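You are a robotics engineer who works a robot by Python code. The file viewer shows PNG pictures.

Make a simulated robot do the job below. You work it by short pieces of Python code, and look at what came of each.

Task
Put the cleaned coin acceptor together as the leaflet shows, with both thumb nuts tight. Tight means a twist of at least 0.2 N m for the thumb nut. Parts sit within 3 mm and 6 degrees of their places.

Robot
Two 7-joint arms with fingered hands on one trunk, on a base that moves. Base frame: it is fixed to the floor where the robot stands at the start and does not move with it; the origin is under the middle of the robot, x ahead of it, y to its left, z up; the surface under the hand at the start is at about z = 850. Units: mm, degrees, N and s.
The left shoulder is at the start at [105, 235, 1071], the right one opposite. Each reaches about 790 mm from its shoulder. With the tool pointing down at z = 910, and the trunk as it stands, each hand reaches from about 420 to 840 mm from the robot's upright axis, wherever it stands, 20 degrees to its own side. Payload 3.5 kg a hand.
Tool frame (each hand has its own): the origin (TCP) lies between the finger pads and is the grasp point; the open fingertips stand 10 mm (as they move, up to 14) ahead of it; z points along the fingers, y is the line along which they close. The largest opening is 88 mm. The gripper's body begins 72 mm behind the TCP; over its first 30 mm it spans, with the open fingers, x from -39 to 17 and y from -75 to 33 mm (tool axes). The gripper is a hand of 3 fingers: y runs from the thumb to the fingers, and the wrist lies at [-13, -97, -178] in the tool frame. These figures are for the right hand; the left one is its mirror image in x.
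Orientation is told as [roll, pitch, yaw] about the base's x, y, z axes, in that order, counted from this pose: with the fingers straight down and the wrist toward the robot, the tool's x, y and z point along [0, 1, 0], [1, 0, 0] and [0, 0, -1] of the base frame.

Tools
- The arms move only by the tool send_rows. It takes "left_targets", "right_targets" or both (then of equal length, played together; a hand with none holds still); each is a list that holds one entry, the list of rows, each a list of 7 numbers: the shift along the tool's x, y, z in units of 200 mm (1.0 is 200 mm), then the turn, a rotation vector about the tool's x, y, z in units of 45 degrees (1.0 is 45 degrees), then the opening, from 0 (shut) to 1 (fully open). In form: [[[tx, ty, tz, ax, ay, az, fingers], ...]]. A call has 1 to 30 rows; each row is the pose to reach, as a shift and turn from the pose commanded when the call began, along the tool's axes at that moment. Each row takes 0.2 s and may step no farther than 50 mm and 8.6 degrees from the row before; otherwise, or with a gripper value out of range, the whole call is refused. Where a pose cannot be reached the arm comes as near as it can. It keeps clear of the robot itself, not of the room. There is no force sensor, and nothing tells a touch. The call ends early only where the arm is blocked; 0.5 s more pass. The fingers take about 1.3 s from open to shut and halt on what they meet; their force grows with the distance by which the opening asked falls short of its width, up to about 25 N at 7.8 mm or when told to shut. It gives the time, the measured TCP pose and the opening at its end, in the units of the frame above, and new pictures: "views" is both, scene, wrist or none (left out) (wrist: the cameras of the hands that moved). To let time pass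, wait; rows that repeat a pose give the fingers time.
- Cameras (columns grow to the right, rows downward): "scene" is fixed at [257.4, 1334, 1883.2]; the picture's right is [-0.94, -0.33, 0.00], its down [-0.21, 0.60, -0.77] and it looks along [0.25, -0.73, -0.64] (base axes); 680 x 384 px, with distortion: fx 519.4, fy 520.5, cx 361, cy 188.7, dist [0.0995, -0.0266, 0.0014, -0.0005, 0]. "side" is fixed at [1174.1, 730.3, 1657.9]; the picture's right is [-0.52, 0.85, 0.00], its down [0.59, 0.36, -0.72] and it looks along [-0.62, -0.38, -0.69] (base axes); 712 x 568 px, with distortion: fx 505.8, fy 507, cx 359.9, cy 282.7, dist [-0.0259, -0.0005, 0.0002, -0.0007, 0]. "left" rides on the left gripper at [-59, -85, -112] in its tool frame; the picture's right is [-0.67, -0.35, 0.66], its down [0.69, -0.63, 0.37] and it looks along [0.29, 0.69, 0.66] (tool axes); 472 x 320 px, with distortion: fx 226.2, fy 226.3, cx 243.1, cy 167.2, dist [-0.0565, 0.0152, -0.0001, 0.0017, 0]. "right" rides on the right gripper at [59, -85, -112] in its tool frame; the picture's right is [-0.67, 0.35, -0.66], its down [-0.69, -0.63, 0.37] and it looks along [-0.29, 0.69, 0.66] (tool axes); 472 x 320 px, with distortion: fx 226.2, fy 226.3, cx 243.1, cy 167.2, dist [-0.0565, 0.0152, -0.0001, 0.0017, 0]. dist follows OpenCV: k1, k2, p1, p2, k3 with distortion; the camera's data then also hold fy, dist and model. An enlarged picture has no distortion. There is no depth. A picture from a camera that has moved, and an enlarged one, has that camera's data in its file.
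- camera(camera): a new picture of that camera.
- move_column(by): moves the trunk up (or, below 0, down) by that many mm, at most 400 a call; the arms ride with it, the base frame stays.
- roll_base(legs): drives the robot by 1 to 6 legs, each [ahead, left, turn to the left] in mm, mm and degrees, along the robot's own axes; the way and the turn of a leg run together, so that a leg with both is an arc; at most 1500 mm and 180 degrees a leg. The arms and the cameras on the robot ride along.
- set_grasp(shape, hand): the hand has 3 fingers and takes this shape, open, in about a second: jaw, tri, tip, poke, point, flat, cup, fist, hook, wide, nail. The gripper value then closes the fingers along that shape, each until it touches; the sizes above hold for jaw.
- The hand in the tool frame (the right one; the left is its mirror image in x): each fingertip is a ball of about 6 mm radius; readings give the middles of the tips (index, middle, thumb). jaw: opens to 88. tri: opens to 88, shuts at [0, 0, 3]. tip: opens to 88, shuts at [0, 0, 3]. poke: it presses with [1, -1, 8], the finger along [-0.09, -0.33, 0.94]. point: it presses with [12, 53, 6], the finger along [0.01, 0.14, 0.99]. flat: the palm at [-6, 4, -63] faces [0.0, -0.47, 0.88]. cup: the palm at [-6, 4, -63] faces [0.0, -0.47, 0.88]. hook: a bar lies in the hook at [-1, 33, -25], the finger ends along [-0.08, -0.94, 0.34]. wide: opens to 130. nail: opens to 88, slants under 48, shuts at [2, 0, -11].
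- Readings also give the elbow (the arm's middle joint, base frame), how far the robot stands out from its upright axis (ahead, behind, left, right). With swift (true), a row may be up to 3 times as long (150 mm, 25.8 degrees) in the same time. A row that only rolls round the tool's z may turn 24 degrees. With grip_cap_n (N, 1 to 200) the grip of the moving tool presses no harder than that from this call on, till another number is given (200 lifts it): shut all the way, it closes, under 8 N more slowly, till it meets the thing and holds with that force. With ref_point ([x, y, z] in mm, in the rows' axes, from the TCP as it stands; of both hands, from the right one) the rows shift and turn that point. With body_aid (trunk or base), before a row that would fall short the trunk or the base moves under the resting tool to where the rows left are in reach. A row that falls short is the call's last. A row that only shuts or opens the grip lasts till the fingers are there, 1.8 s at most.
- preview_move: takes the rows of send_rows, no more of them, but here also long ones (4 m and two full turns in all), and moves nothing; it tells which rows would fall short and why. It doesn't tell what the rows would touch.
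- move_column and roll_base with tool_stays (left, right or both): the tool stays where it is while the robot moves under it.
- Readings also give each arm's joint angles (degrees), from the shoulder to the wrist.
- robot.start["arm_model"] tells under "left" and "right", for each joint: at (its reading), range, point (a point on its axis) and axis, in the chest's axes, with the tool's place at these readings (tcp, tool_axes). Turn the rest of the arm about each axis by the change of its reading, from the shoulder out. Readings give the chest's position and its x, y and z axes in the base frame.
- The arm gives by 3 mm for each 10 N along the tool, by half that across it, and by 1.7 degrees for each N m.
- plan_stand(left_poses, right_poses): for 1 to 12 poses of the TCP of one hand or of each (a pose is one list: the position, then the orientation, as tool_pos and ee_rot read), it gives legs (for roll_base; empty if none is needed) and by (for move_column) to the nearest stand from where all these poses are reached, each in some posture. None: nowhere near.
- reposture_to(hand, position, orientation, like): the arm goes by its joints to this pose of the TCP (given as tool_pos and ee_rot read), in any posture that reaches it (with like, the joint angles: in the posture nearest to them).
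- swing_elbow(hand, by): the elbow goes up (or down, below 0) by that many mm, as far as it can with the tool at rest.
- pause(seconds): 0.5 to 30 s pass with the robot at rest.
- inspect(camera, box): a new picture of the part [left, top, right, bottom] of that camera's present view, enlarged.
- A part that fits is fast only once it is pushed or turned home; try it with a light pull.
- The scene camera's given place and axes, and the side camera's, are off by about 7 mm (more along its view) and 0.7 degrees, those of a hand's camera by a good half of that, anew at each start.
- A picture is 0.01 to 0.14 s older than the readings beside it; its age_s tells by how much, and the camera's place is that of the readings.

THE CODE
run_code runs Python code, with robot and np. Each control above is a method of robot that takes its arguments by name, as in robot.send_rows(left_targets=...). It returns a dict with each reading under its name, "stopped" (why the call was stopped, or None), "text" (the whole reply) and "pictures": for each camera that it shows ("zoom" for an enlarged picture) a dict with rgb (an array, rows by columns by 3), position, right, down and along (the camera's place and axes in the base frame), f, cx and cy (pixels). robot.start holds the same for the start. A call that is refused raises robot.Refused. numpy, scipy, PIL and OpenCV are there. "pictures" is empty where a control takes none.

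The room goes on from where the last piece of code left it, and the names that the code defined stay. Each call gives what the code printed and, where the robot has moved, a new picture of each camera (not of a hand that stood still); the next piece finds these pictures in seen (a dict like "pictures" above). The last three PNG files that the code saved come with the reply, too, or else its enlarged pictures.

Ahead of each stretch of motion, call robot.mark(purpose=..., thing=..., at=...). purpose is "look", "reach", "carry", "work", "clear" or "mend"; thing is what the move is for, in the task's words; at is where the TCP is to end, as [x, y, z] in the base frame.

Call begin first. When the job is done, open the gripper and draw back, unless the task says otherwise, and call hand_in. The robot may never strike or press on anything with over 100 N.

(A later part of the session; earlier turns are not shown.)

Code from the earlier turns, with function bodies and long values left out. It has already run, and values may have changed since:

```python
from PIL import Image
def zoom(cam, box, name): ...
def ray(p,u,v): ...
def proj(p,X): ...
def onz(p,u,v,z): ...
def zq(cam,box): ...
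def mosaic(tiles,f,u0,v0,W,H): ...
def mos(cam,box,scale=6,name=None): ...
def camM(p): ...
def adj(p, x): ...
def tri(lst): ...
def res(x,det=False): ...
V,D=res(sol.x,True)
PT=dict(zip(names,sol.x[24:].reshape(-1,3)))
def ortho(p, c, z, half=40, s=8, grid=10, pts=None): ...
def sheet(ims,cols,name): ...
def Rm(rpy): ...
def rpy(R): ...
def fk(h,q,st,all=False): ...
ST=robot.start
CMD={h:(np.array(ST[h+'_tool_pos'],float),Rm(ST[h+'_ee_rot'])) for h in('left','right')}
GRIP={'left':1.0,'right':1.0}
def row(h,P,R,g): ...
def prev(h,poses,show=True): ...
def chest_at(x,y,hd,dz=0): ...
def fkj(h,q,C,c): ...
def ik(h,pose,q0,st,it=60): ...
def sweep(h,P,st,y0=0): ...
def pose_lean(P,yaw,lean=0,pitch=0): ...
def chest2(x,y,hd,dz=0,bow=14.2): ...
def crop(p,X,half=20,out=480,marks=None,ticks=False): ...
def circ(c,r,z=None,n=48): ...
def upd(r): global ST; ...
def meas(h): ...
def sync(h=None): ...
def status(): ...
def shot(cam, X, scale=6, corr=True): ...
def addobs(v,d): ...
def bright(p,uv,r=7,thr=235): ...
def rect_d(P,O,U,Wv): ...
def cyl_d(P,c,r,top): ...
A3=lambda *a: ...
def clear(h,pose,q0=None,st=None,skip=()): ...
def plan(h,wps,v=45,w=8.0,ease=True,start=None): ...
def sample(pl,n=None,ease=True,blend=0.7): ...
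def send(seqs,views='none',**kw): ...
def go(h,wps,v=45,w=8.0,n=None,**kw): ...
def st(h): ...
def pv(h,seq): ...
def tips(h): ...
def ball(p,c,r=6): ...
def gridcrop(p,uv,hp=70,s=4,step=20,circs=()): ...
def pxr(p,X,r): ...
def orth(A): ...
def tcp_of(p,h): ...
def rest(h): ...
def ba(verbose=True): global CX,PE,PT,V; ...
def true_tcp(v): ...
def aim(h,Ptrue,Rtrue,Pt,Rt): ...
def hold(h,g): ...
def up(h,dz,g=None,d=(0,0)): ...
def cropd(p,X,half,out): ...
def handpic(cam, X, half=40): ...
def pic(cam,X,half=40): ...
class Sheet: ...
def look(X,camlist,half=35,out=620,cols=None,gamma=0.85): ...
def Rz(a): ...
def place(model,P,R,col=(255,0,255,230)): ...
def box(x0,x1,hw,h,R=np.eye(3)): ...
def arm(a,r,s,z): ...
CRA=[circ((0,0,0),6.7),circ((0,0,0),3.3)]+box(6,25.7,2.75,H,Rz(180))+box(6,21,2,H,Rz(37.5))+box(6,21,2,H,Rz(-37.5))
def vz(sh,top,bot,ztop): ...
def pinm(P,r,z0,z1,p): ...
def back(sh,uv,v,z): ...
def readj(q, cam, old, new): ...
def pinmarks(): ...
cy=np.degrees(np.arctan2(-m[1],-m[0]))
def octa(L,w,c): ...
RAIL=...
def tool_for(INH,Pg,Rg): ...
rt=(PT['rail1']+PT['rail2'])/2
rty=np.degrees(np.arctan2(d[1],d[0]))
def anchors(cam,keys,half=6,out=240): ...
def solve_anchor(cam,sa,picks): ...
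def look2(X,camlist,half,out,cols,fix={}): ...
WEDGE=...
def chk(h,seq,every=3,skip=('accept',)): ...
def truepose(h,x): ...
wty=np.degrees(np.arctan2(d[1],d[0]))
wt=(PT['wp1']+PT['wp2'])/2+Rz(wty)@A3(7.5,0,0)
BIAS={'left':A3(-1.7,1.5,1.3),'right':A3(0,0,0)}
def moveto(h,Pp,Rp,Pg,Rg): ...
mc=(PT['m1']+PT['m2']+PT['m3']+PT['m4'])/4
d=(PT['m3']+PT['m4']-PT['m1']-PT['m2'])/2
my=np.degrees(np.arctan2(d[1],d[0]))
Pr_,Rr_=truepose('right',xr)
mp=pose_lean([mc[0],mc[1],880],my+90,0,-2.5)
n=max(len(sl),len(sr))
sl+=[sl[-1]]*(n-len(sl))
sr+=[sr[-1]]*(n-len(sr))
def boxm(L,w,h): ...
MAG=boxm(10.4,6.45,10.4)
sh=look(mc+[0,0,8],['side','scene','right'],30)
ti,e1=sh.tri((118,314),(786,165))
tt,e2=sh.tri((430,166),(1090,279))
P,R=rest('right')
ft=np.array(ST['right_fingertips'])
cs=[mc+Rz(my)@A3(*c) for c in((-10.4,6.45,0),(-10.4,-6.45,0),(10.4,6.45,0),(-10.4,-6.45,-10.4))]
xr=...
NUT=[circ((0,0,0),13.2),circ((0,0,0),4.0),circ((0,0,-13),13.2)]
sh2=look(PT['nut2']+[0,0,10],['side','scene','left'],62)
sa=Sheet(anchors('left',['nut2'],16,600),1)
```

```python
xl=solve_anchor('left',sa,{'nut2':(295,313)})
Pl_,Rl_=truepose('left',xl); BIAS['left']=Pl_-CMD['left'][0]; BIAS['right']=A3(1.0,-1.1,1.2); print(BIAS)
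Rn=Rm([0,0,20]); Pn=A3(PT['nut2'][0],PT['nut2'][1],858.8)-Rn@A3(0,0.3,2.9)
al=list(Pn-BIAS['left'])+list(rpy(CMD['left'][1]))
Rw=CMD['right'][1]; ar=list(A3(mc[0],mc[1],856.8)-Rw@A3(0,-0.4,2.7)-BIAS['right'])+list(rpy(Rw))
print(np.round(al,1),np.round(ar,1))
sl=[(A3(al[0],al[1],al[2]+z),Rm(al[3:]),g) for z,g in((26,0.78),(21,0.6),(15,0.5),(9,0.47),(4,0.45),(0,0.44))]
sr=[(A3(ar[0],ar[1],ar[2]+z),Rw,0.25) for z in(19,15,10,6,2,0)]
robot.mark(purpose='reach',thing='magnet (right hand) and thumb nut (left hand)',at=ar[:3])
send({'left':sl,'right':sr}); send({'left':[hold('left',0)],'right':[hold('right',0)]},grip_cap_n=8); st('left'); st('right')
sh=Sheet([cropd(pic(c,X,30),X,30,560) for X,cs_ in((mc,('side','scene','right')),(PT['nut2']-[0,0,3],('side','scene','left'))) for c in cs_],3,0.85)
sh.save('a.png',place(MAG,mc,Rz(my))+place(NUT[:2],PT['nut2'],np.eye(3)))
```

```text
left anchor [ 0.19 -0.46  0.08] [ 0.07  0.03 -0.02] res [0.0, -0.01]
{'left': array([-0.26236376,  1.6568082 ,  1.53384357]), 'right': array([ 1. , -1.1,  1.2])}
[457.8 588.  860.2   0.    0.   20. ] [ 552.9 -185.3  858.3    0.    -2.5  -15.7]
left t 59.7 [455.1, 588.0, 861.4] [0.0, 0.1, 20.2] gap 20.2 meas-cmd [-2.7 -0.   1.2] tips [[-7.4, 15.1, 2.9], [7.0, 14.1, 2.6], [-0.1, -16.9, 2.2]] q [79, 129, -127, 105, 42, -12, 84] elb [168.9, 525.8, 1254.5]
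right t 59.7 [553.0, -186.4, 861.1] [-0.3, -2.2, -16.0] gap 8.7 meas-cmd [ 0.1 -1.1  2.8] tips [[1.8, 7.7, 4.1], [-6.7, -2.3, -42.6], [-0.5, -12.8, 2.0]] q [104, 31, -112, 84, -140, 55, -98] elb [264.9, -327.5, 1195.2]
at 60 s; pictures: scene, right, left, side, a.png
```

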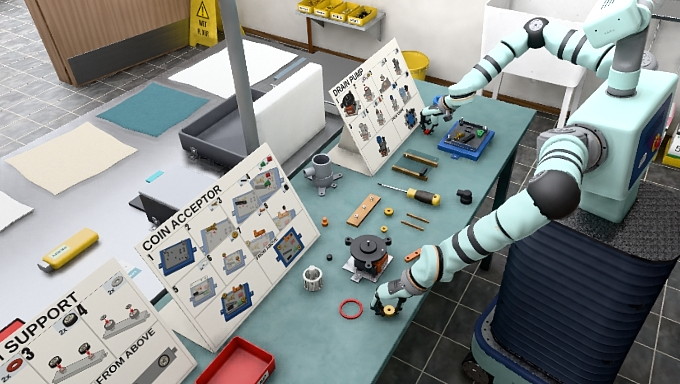

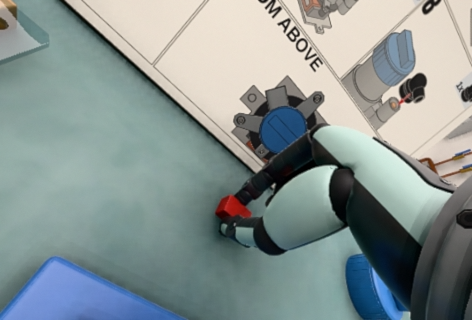

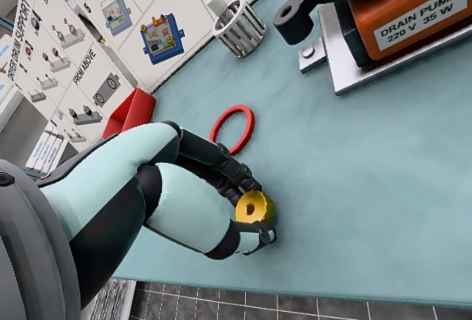

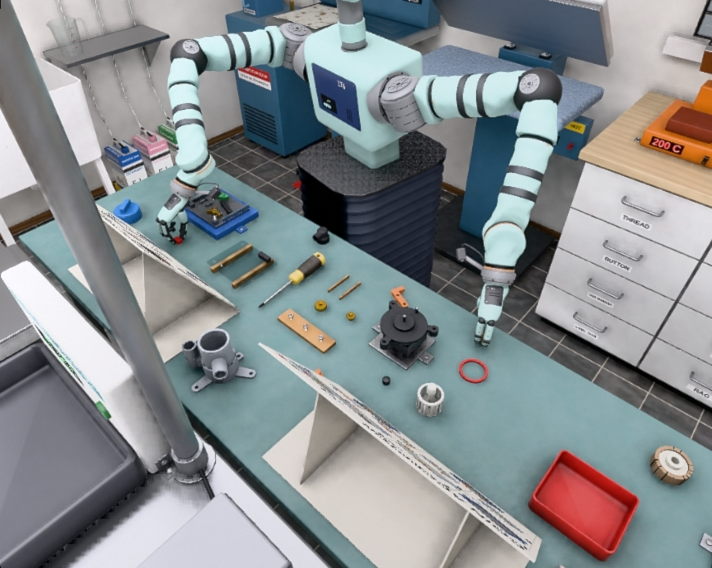

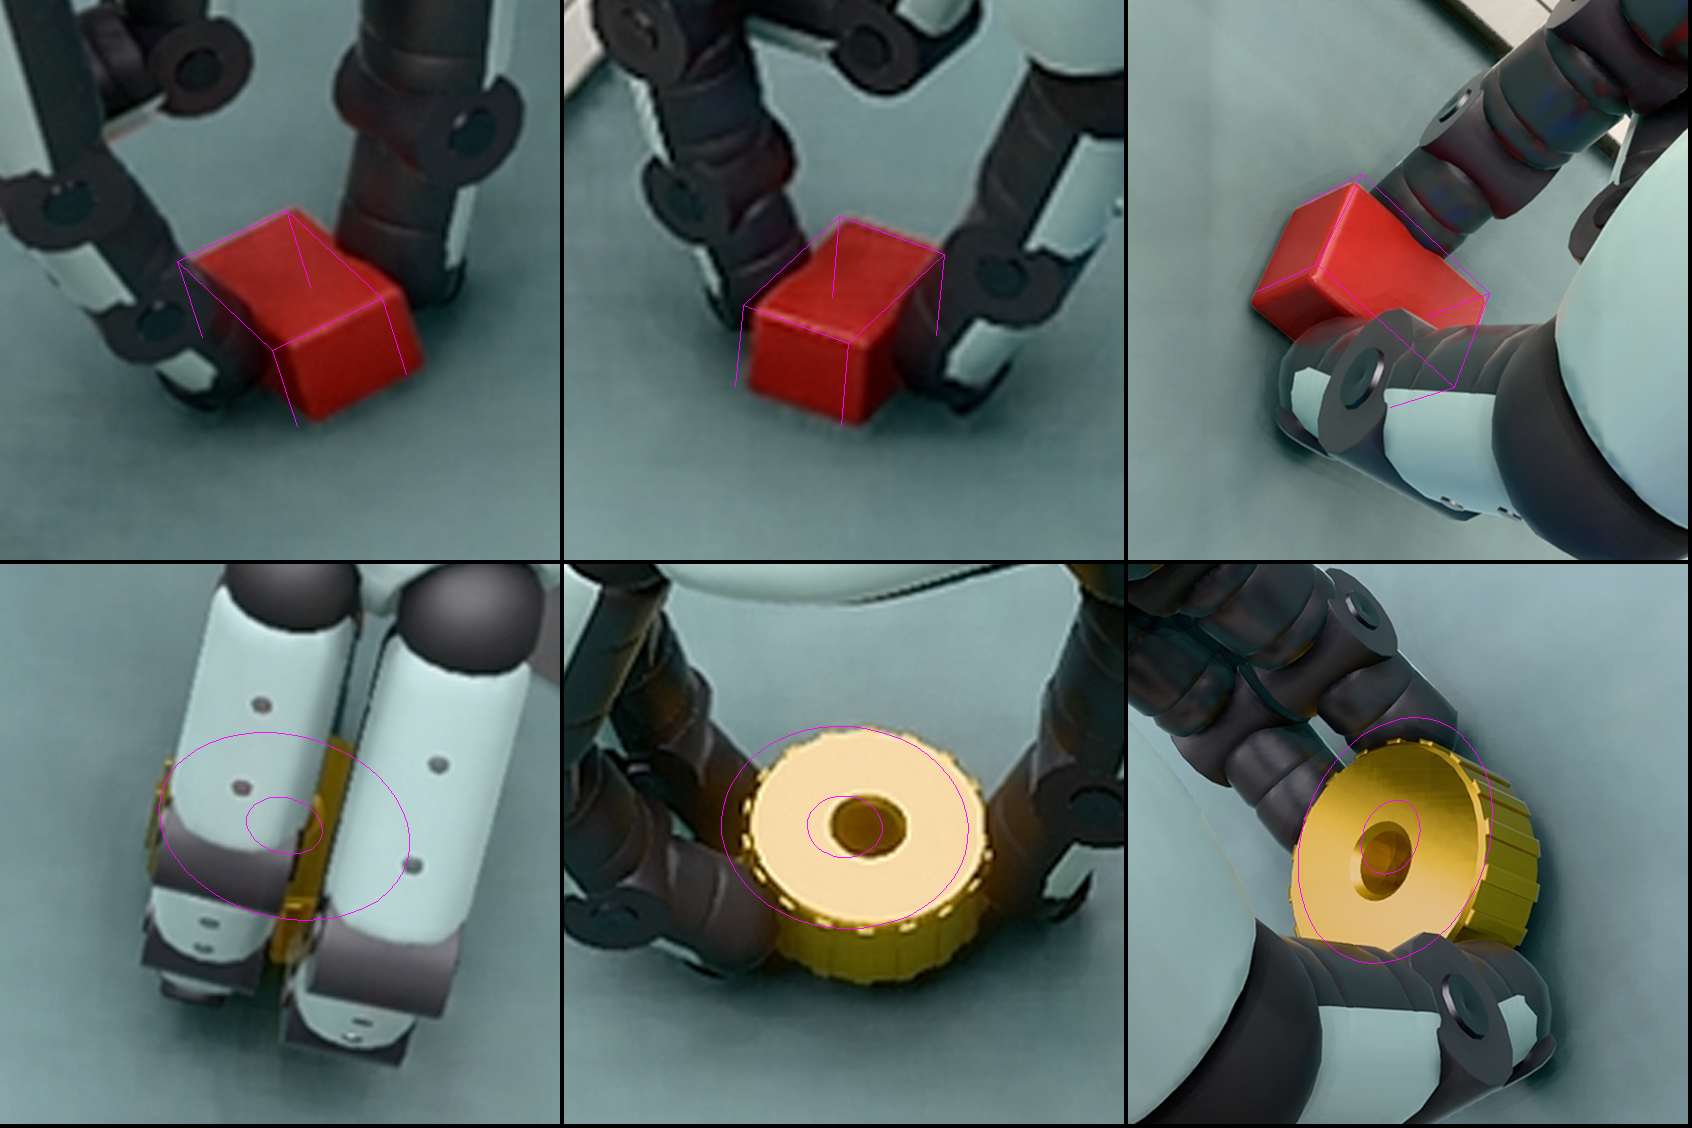

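```python
robot.mark(purpose='carry',thing='magnet (right hand) and thumb nut (left hand)',at=[550,-187,925])
send({'left':[up('left',z) for z in(2,6,14,26,40,52,58)],'right':[up('right',z) for z in(2,6,14,28,44,60,68)]}); st('left'); st('right')
Pt,Rt=rest('right')
sh=look(Pt+[0,0,10],['side','scene','right'],42); sh.save('a.png')
Pl_,Rl_=rest('left')
sh2=look(Pl_,['side','scene','left'],30); sh2.save('b.png')
```

```text
left t 61.6 [457.3, 590.7, 919.0] [0.0, 0.2, 20.2] gap 17.6 meas-cmd [-0.5  2.7  0.8] tips [[-6.7, 13.8, 5.0], [7.3, 13.7, 2.4], [0.0, -17.2, 3.2]] q [45, 133, -96, 109, 63, -5, 71] elb [177.0, 495.5, 1313.9]
right t 61.6 [555.6, -185.9, 928.1] [-0.3, -2.3, -16.0] gap 7.1 meas-cmd [ 2.7 -0.6  1.8] tips [[2.0, 8.6, 4.2], [-7.3, -2.6, -48.9], [0.0, -12.6, 2.4]] q [111, 35, -110, 88, -132, 58, -104] elb [254.1, -334.1, 1242.7]
at 62 s; pictures: scene, right, left, side, a.png, b.png
```

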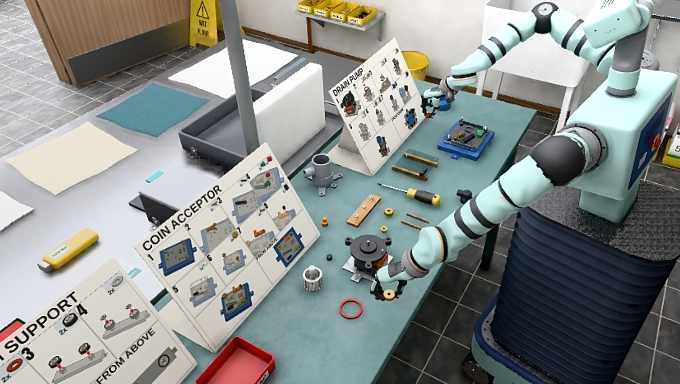

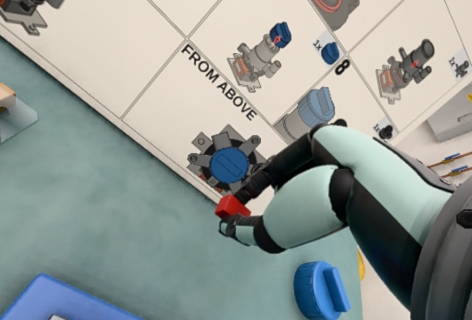

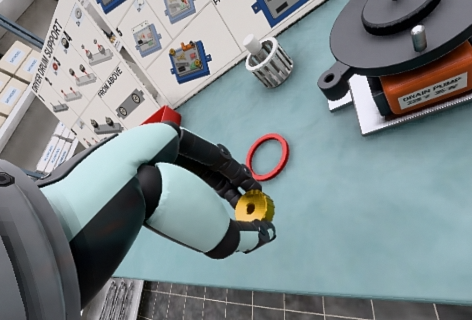

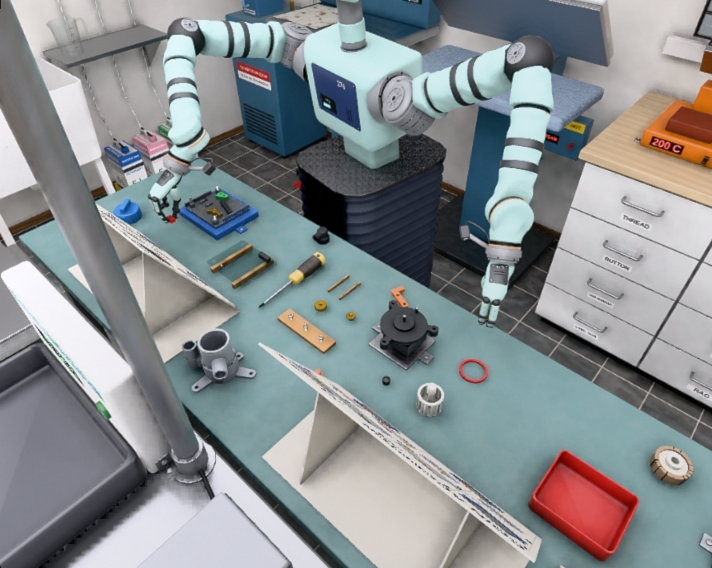

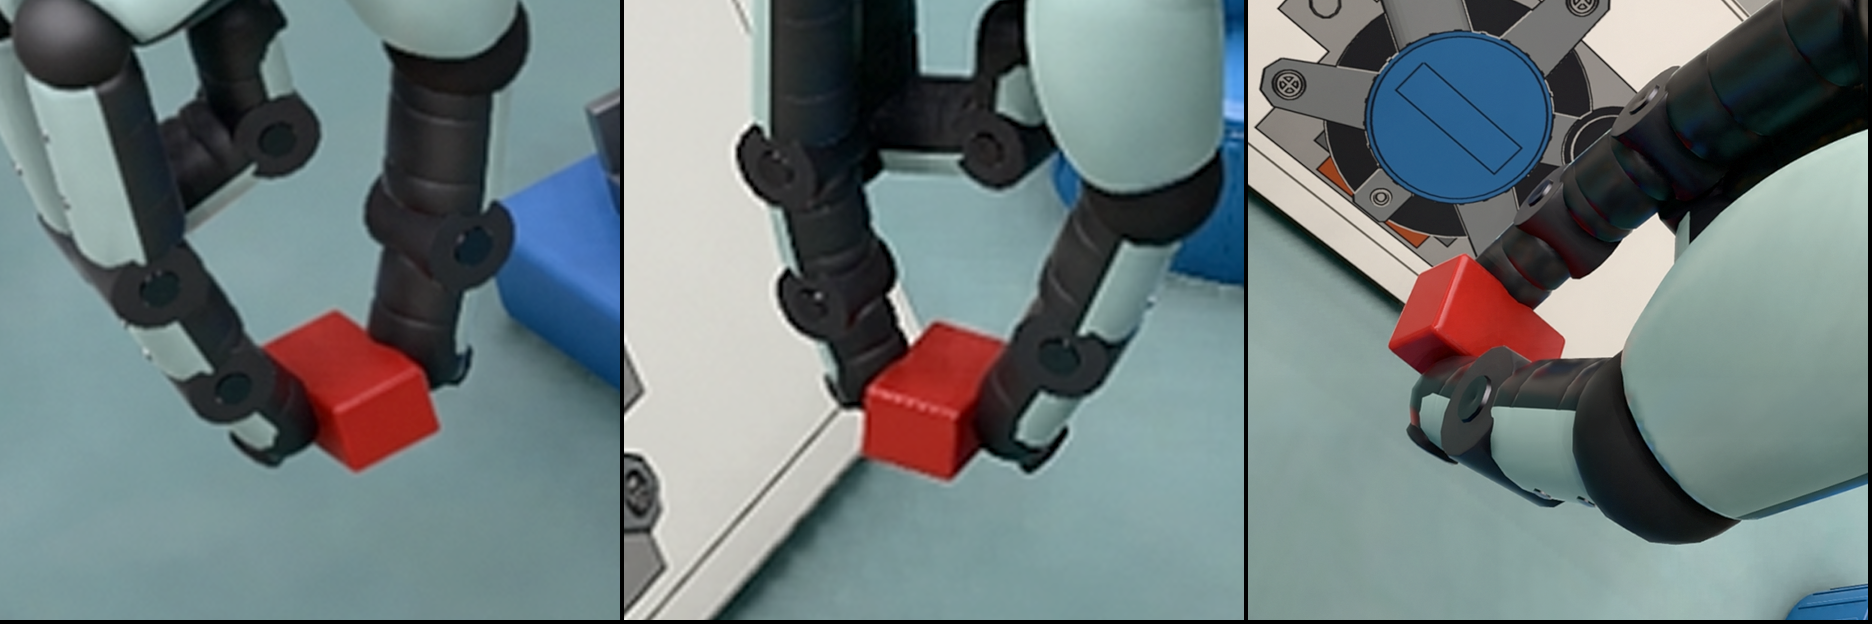

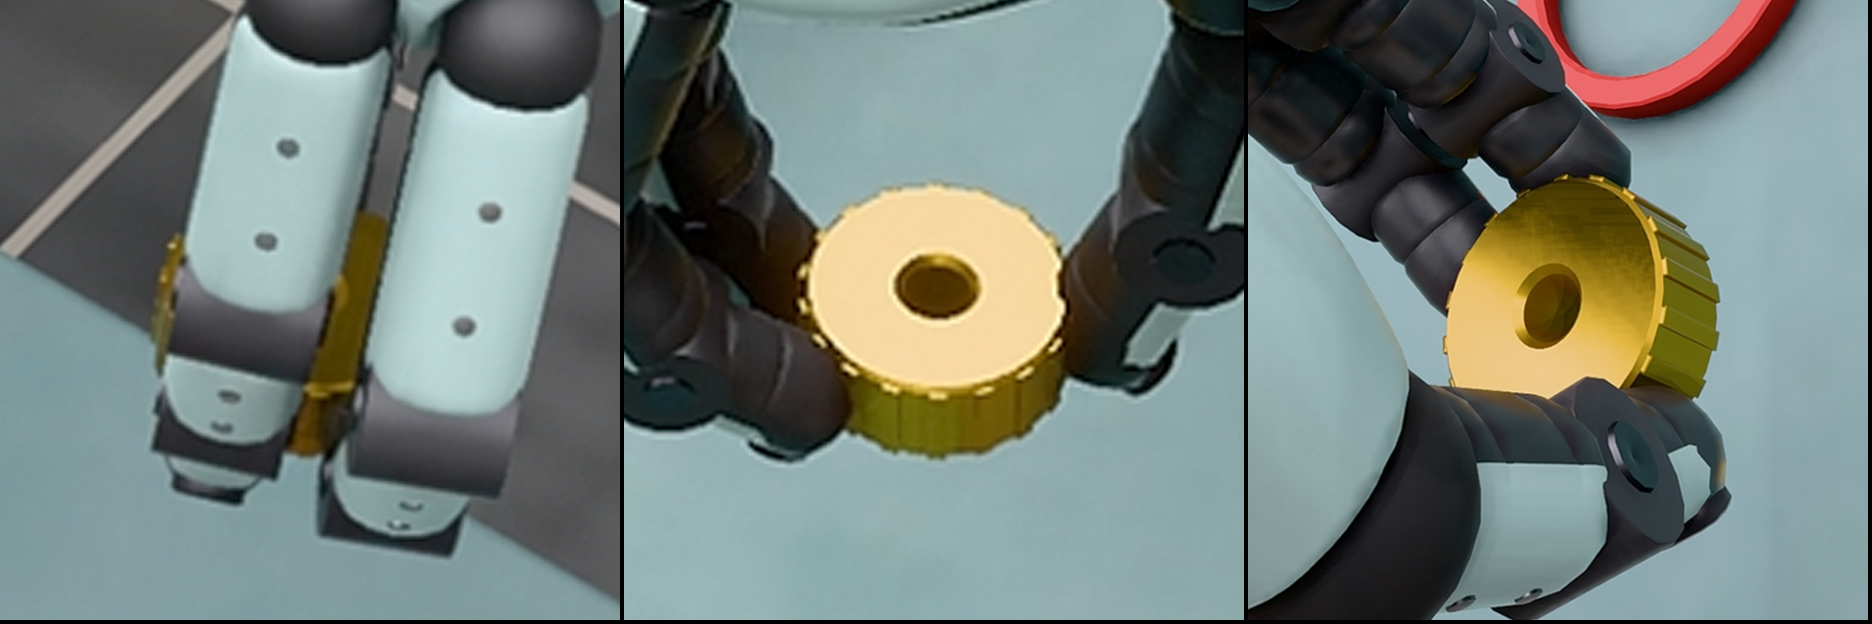

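```python
L_,w_=10.4,6.45
picks=[((-L_,w_,0),(334,412)),((-L_,-w_,0),(422,371)),((L_,-w_,0),(336,310)),((-L_,w_,-10.4),(357,474)),((-L_,-w_,-10.4),(441,429)),
((-L_,w_,0),(867,387)),((-L_,-w_,0),(956,412)),((L_,w_,0),(938,320)),((-L_,w_,-10.4),(862,456)),((-L_,-w_,-10.4),(950,482)),
((-L_,w_,0),(1468,253)),((-L_,-w_,0),(1439,322)),((-L_,-w_,-10.4),(1388,347)),((L_,w_,0),(1566,341))]
Pp,Rp=sh.fit(picks,Pt,Rz(my)); sh.save('a.png',place(MAG,Pp,Rp))
Ptt=CMD['right'][0]+BIAS['right']
for nm,a,b in(('mid DIP face',(282,140),(985,148)),('idx PIP face',(159,288),(772,165)),('idx DIP face',(234,388),(808,302))):
    X,e=sh.tri(a,b); print(nm,(Rt.T@(X-Ptt)).round(1),e)
pk=(PT['bk1']+PT['bk4'])/2; d=PT['bk3']-PT['bk1']; pky=np.degrees(np.arctan2(d[1],d[0])); print(pk,pky)
af=moveto('right',Pp,Rp,[pk[0],pk[1],889.1],Rz(pky)); print(np.round(af,1))
print('post in tool',(Rm(af[3:]).T@(PT['post']-A3(*af[:3])-BIAS['right'])).round(1))
Sheet([cropd(V[v],pk,22,600) for v in('R5','R4','S1')],3).save('b.png',place(boxm(10.4,6.45,0),A3(pk[0],pk[1],884.4),Rz(pky)))
```

```text
fit [ 554.38 -183.7   929.42] rpy [  -1.4    0.  -103.2] res mm [0.4, 0.4, 0.8, 0.3, 0.1, 1.1, 1.5, 1.1, 0.8, 1.2, 0.6, 0.7, 1.0, 0.8]
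mid DIP face [ -0.1  -1.3 -35.6] [0.43 0.43]
idx PIP face [ 12.   23.9 -29.2] [0.41 0.41]
idx DIP face [ 9.8 17.1 -9. ] [0.4 0.4]
[ 415.33378285 -210.36254008  883.98564079] -100.52625678725249
[ 414.  -212.   886.     0.    -3.9  -13. ]
post in tool [-11.5  35.8 -20. ]
at 62 s; pictures: a.png, b.png
```

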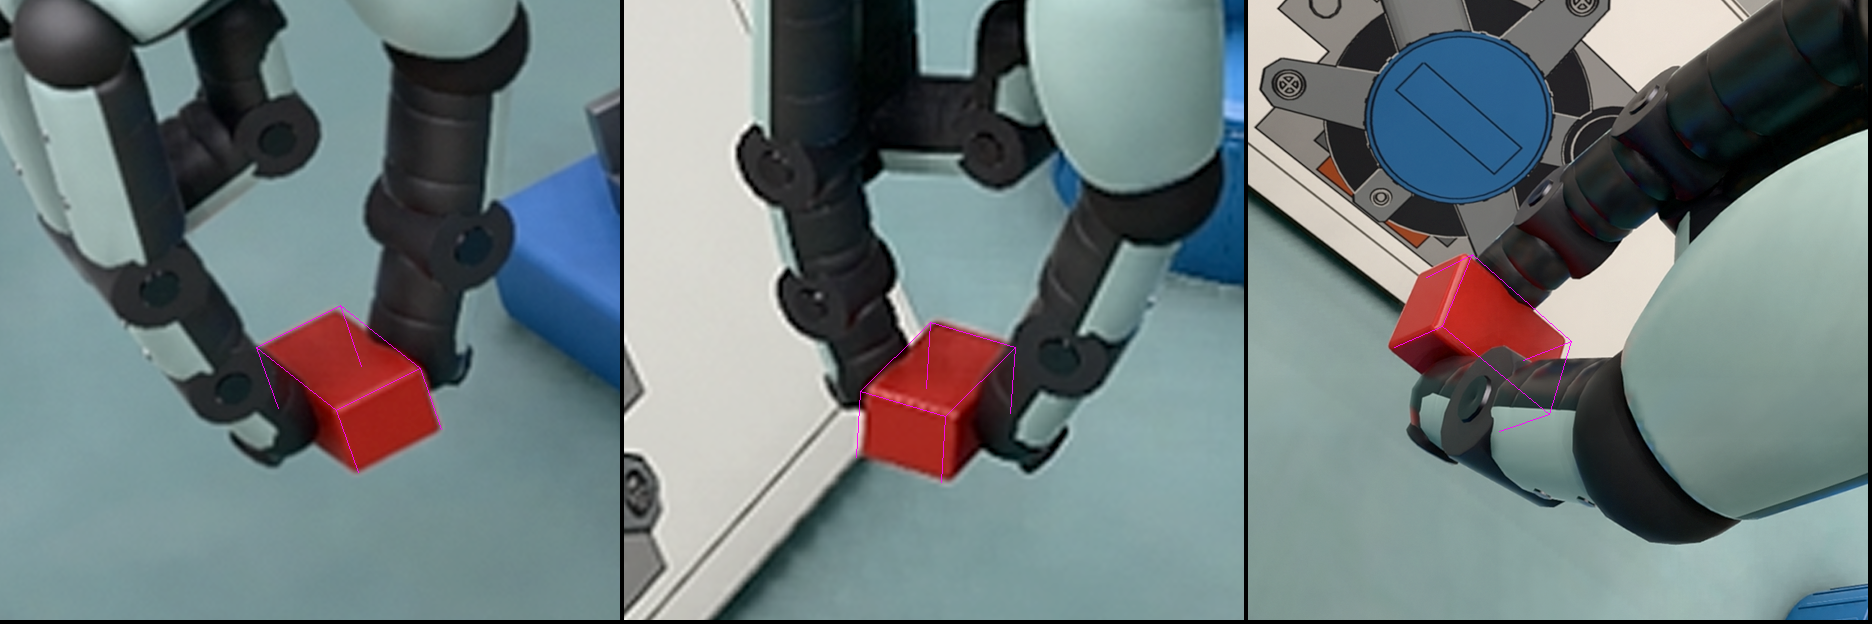

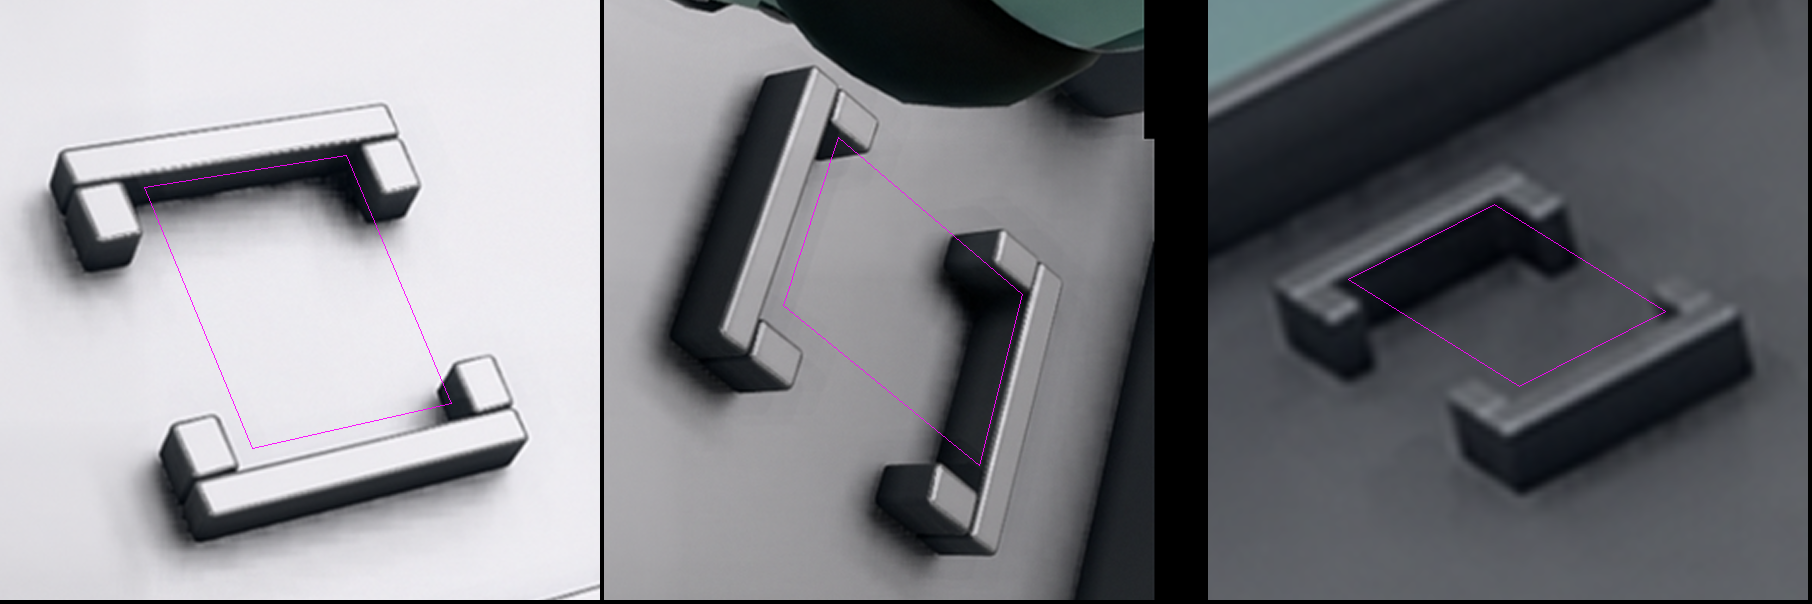

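```python
pk=pk+[0.0,0.25,0]
a2=moveto('right',Pp,Rp,[pk[0],pk[1],899],Rz(pky)); a1=list(a2); a1[2]+=30; a1[0]+=2
sr=sample(plan('right',[(a1,0),(a2,0)],v=32),blend=0.35)
pv('right',sr); print([x[0].round(0).tolist() for x in sr])
robot.mark(purpose='carry',thing='magnet',at=a2[:3])
send({'right':sr}); st('right')
X=A3(pk[0],pk[1],891)
sh=look(X,['side','scene','right'],28); sh.save('a.png',place(boxm(11.6,7.4,0),A3(pk[0],pk[1],884.3),Rz(pky),(0,255,0,200)))
kr=['pivot','rail2','studB','studA','rail1']
sa=Sheet(anchors('right',kr),5); sa.save('b.png',[(PT[k],(0,255,0,255)) for k in kr])
```

```text
right 7 every row is in reach
[[538.0, -188.0, 926.0], [507.0, -194.0, 926.0], [477.0, -200.0, 926.0], [447.0, -206.0, 926.0], [419.0, -211.0, 923.0], [415.0, -212.0, 905.0], [414.0, -212.0, 896.0]]
right t 63.4 [415.3, -211.0, 897.0] [-0.2, -3.8, -13.3] gap 6.4 meas-cmd [1.3 0.8 1.1] tips [[2.0, 8.6, 4.2], [-7.3, -2.6, -48.9], [2.6, -12.5, 2.9]] q [110, 50, -117, 124, -161, 68, -84] elb [205.7, -394.5, 1252.6]
at 63 s; pictures: scene, right, side, a.png, b.png
```

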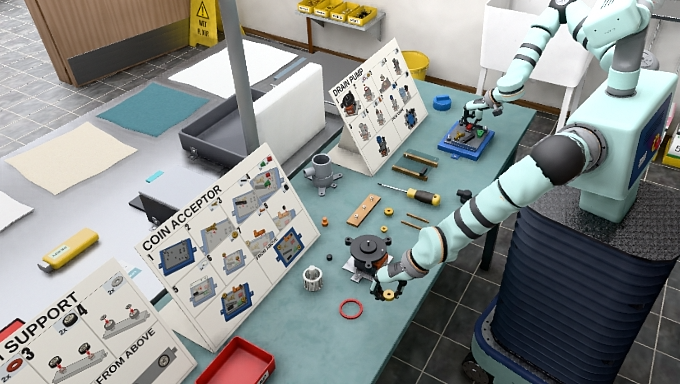

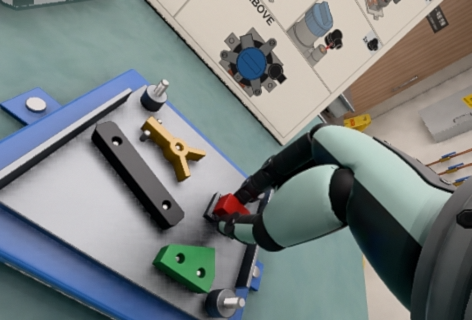

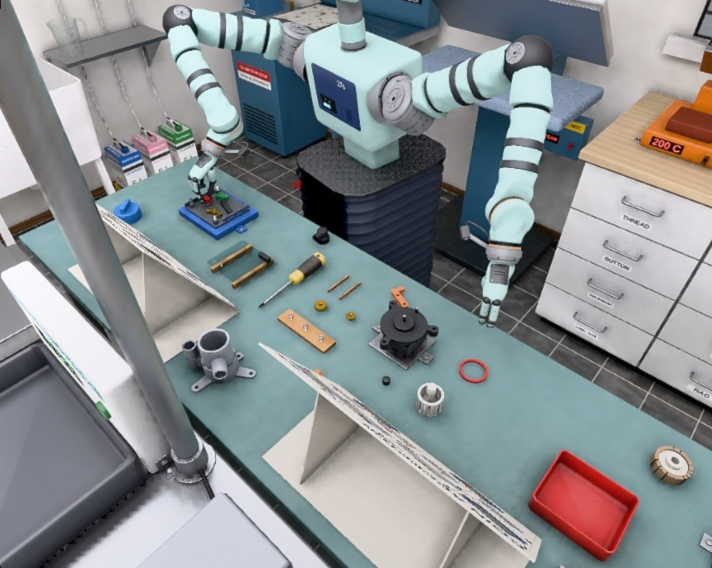

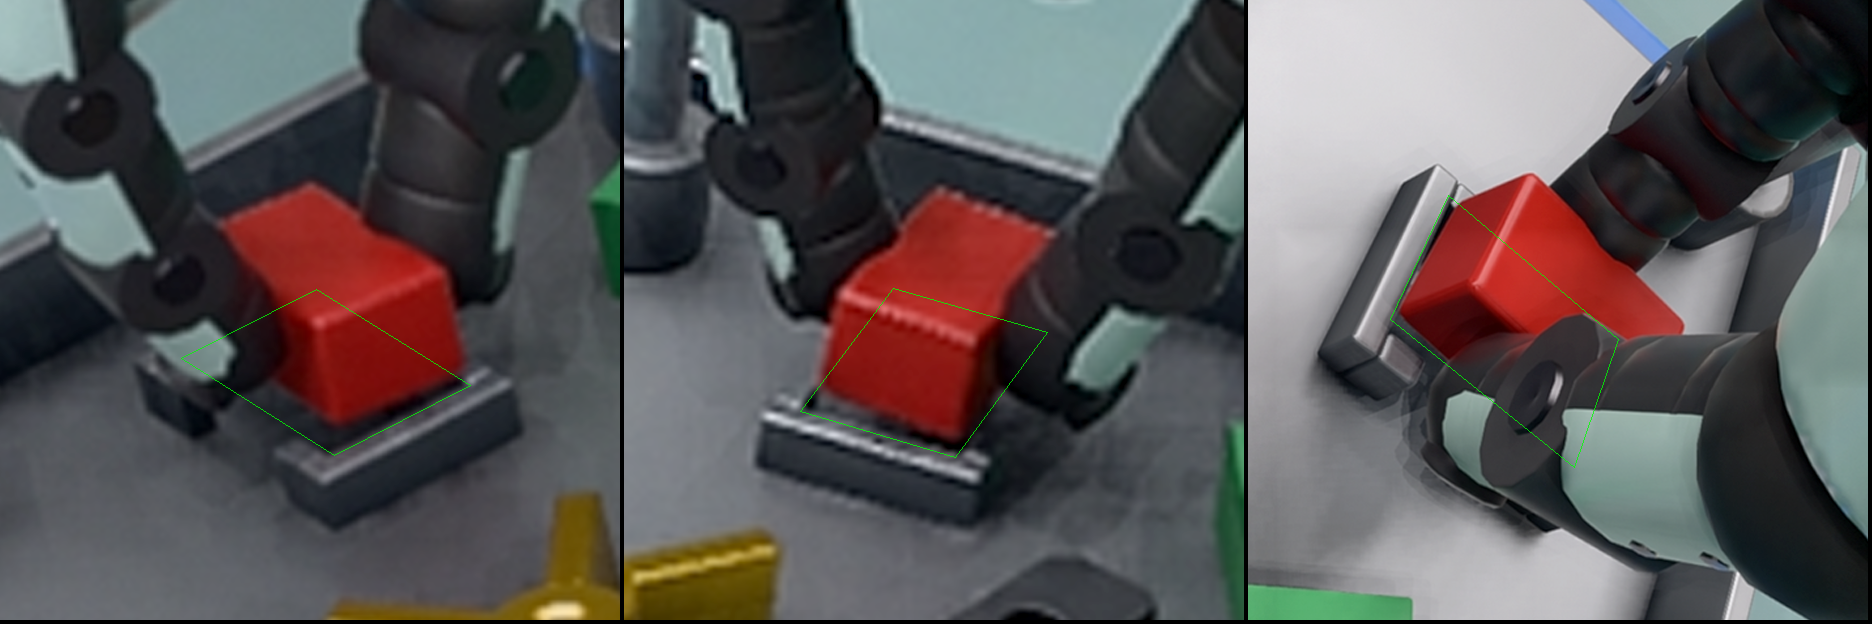

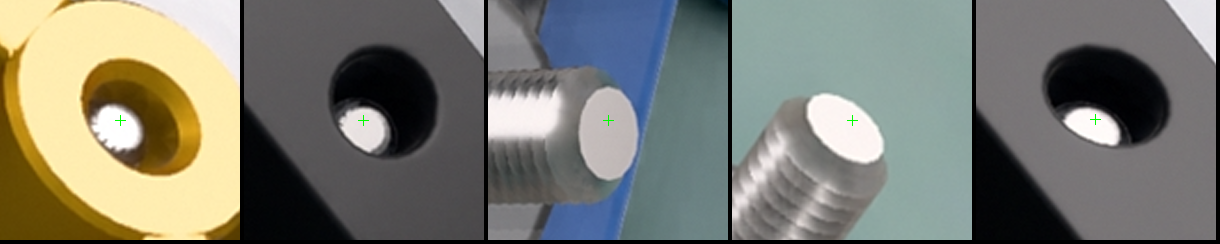

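```python
xr=solve_anchor('right',sa,{'pivot':(117,128),'rail2':(364,131),'studB':(609,133),'studA':(845,128)})
sh.c[2]=adj(sh.c[2],xr); h_=10.4
picks=[((-L_,w_,0),(317,322)),((-L_,-w_,0),(443,268)),((L_,-w_,0),(312,182)),((-L_,w_,-h_),(338,425)),((-L_,-w_,-h_),(468,367)),
((-L_,w_,0),(836,290)),((-L_,-w_,0),(976,338)),((L_,w_,0),(941,186)),((-L_,w_,-h_),(817,390)),((-L_,-w_,-h_),(960,442)),
((-L_,w_,0),(1533,171)),((-L_,-w_,0),(1478,287)),((-L_,-w_,-h_),(1399,316)),((-L_,w_,-h_),(1462,201)),((L_,w_,0),(1686,327))]
Pp,Rp=sh.fit(picks,A3(pk[0],pk[1],899),Rz(pky)); sh.save('a.png',place(MAG,Pp,Rp)+place(boxm(11.6,7.4,0),A3(pk[0],pk[1],884.3),Rz(pky),(0,255,0,200)))
print((Pp+Rp@A3(0,0,-h_)).round(2),pk.round(2)); print(truepose('right',xr)[0]-CMD['right'][0])
```

```text
right anchor [ 0.04 -0.43  0.33] [-0.01  0.    0.11] res [-0.02, 0.06, -0.11, 0.0, 0.04, -0.04, 0.08, -0.03]
fit [ 413.91 -208.91  896.82] rpy [   2.     1.5 -103.7] res mm [0.1, 0.0, 0.4, 0.4, 0.3, 0.6, 0.2, 0.6, 0.5, 0.6, 0.4, 0.2, 0.4, 0.6, 0.3]
[ 414.32 -208.72  886.43] [ 415.33 -210.11  883.99]
[1.39914985 1.03275095 0.31884727]
at 63 s; pictures: a.png
```

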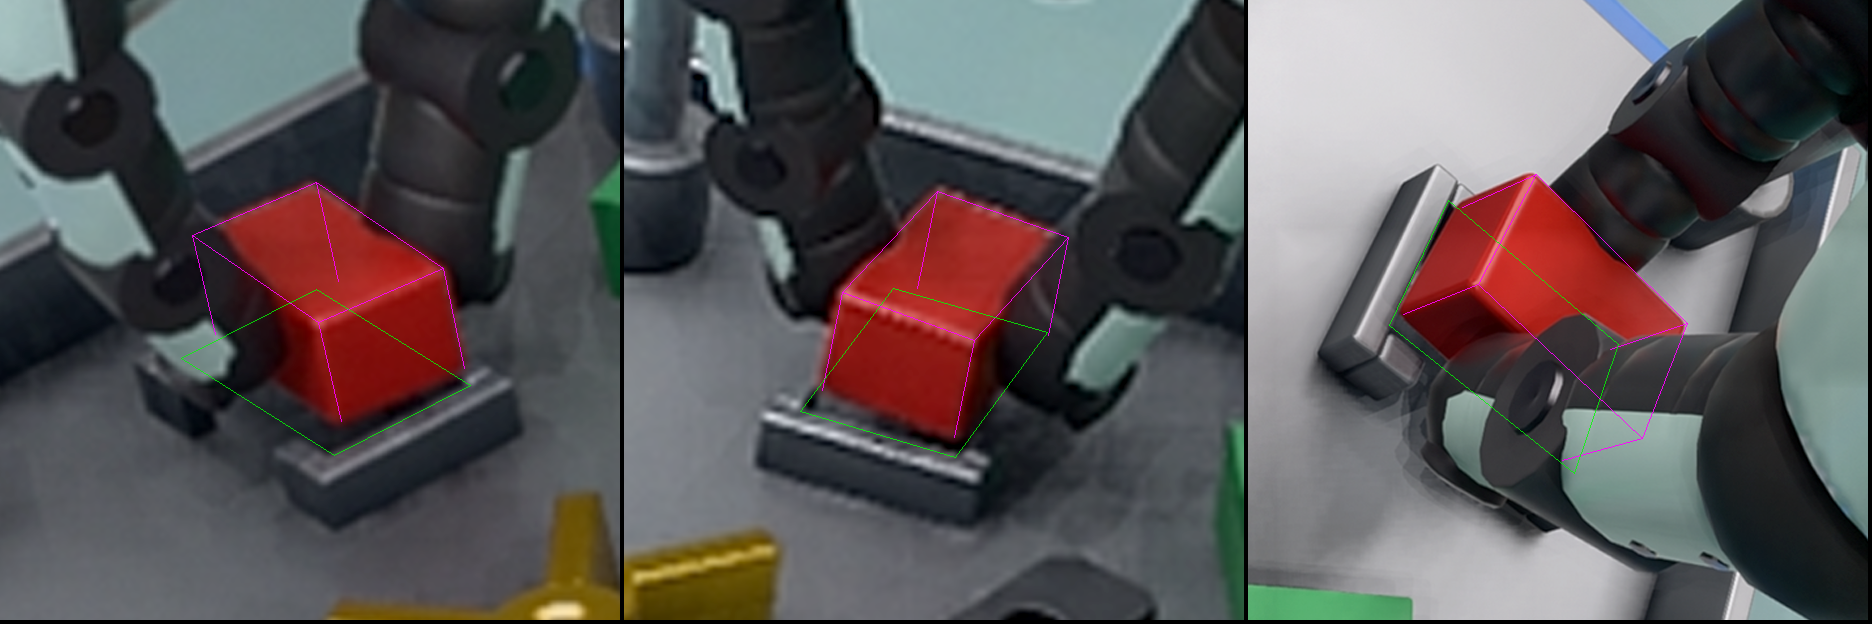

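```python
BIAS['right']=A3(1.3,0.5,0.6)
a=[moveto('right',Pp,Rp,[pk[0],pk[1],z],Rz(pky)) for z in(897.0,896.0,894.4,892.2,890.4,889.3)]
robot.mark(purpose='carry',thing='magnet',at=a[-1][:3])
send({'right':[(A3(*p[:3]),Rm(p[3:]),0) for p in a]}); st('right')
sh=look(A3(pk[0],pk[1],887),['side','scene','right'],28); sh.save('a.png',place(MAG,A3(pk[0],pk[1],889),Rz(pky)))
```

```text
right t 65.0 [418.7, -213.0, 888.2] [-1.5, -1.8, -10.1] gap 6.3 meas-cmd [ 3.2 -0.1 -0.2] tips [[2.0, 8.6, 4.2], [-7.3, -2.6, -48.9], [2.6, -12.5, 2.9]] q [110, 50, -118, 122, -158, 64, -88] elb [206.0, -397.3, 1248.0]
at 65 s; pictures: scene, right, side, a.png
```

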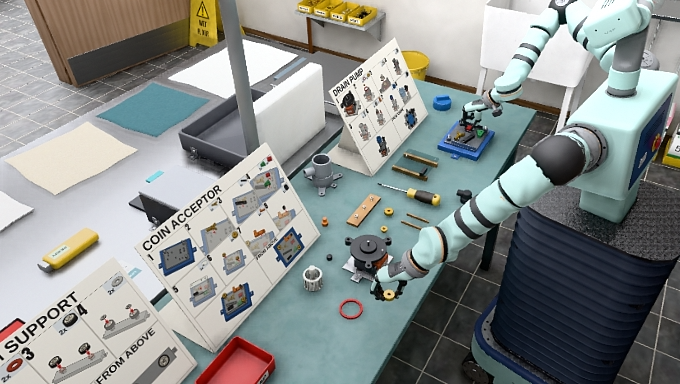

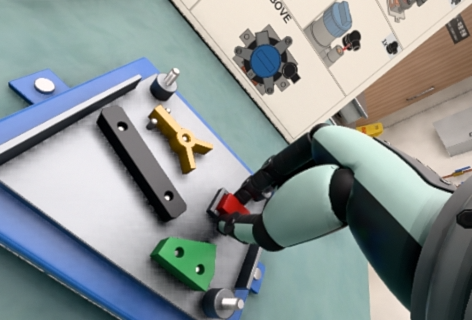

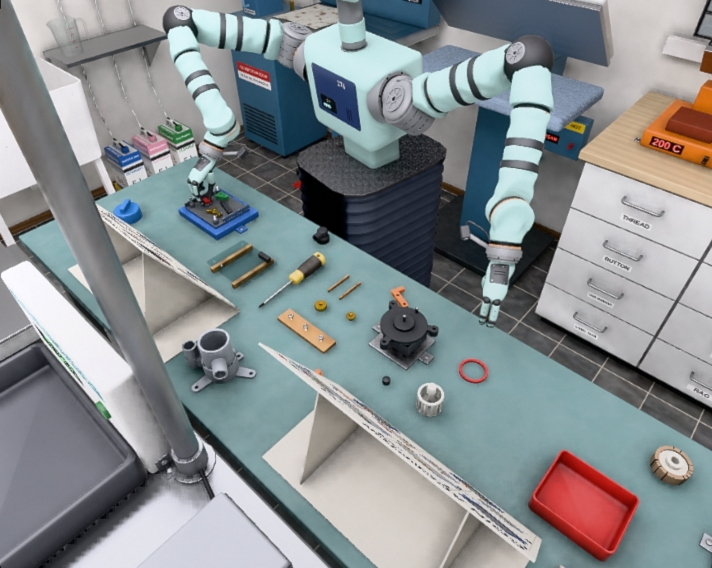

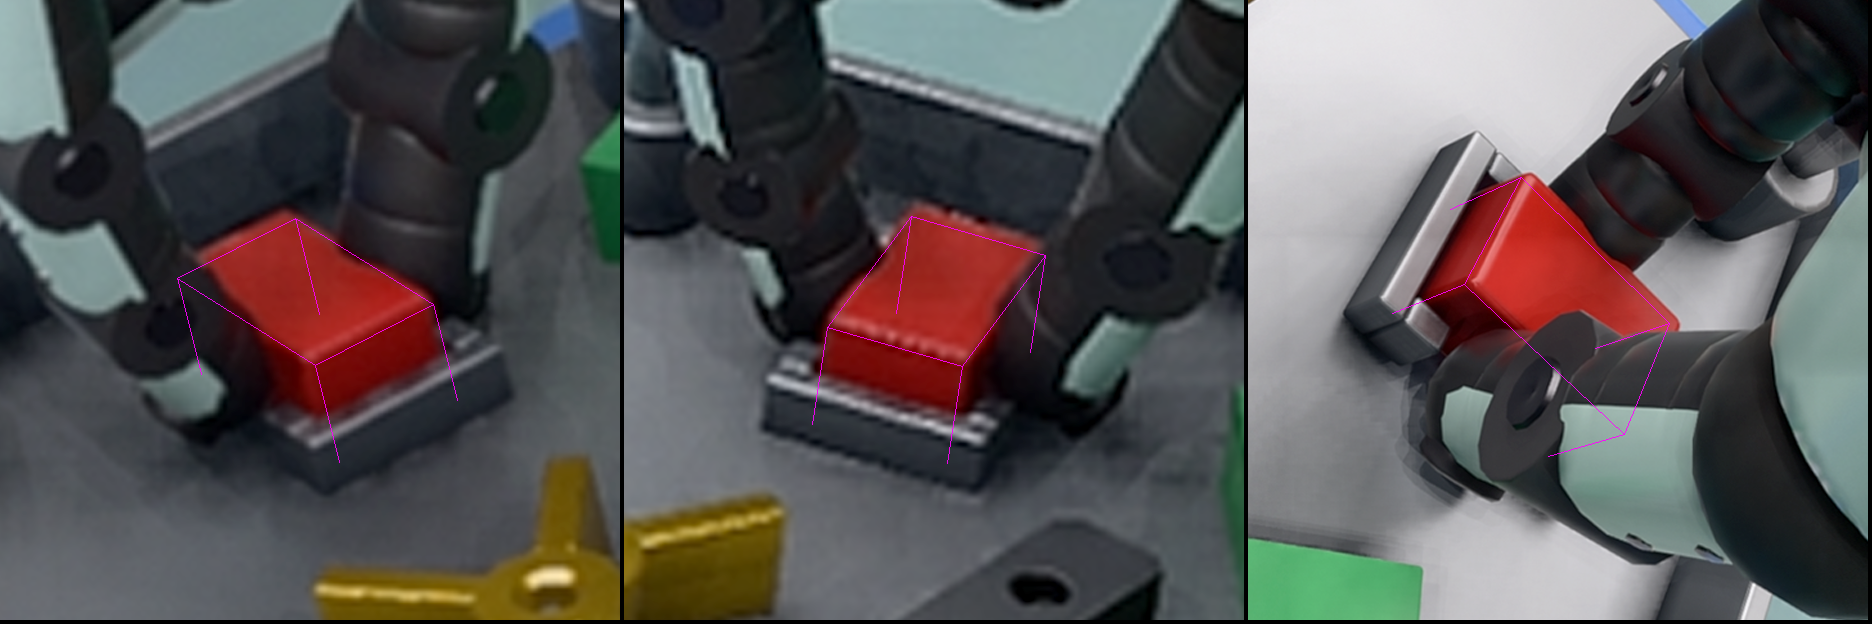

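```python
hs=Sheet([cropd(V[v],A3(503,62,880),30,470) for v in('S1','C1','R1','L2')],4,0.7); hs.save('a.png')
d=PT['cP']-PT['cA']; d2=PT['post']-PT['studA']; print(np.linalg.norm(d[:2]),np.linalg.norm(d2[:2]),np.linalg.norm((PT['cB']-PT['cA'])[:2]),np.linalg.norm((PT['studB']-PT['studA'])[:2]))
Image.fromarray(ortho(V['R1'],[540,18],867.4,80,7)).save('b.png')
```

```text
105.59988152491286 105.62263472721627 139.09063875203626 139.11736695458634
at 65 s; pictures: a.png, b.png
```

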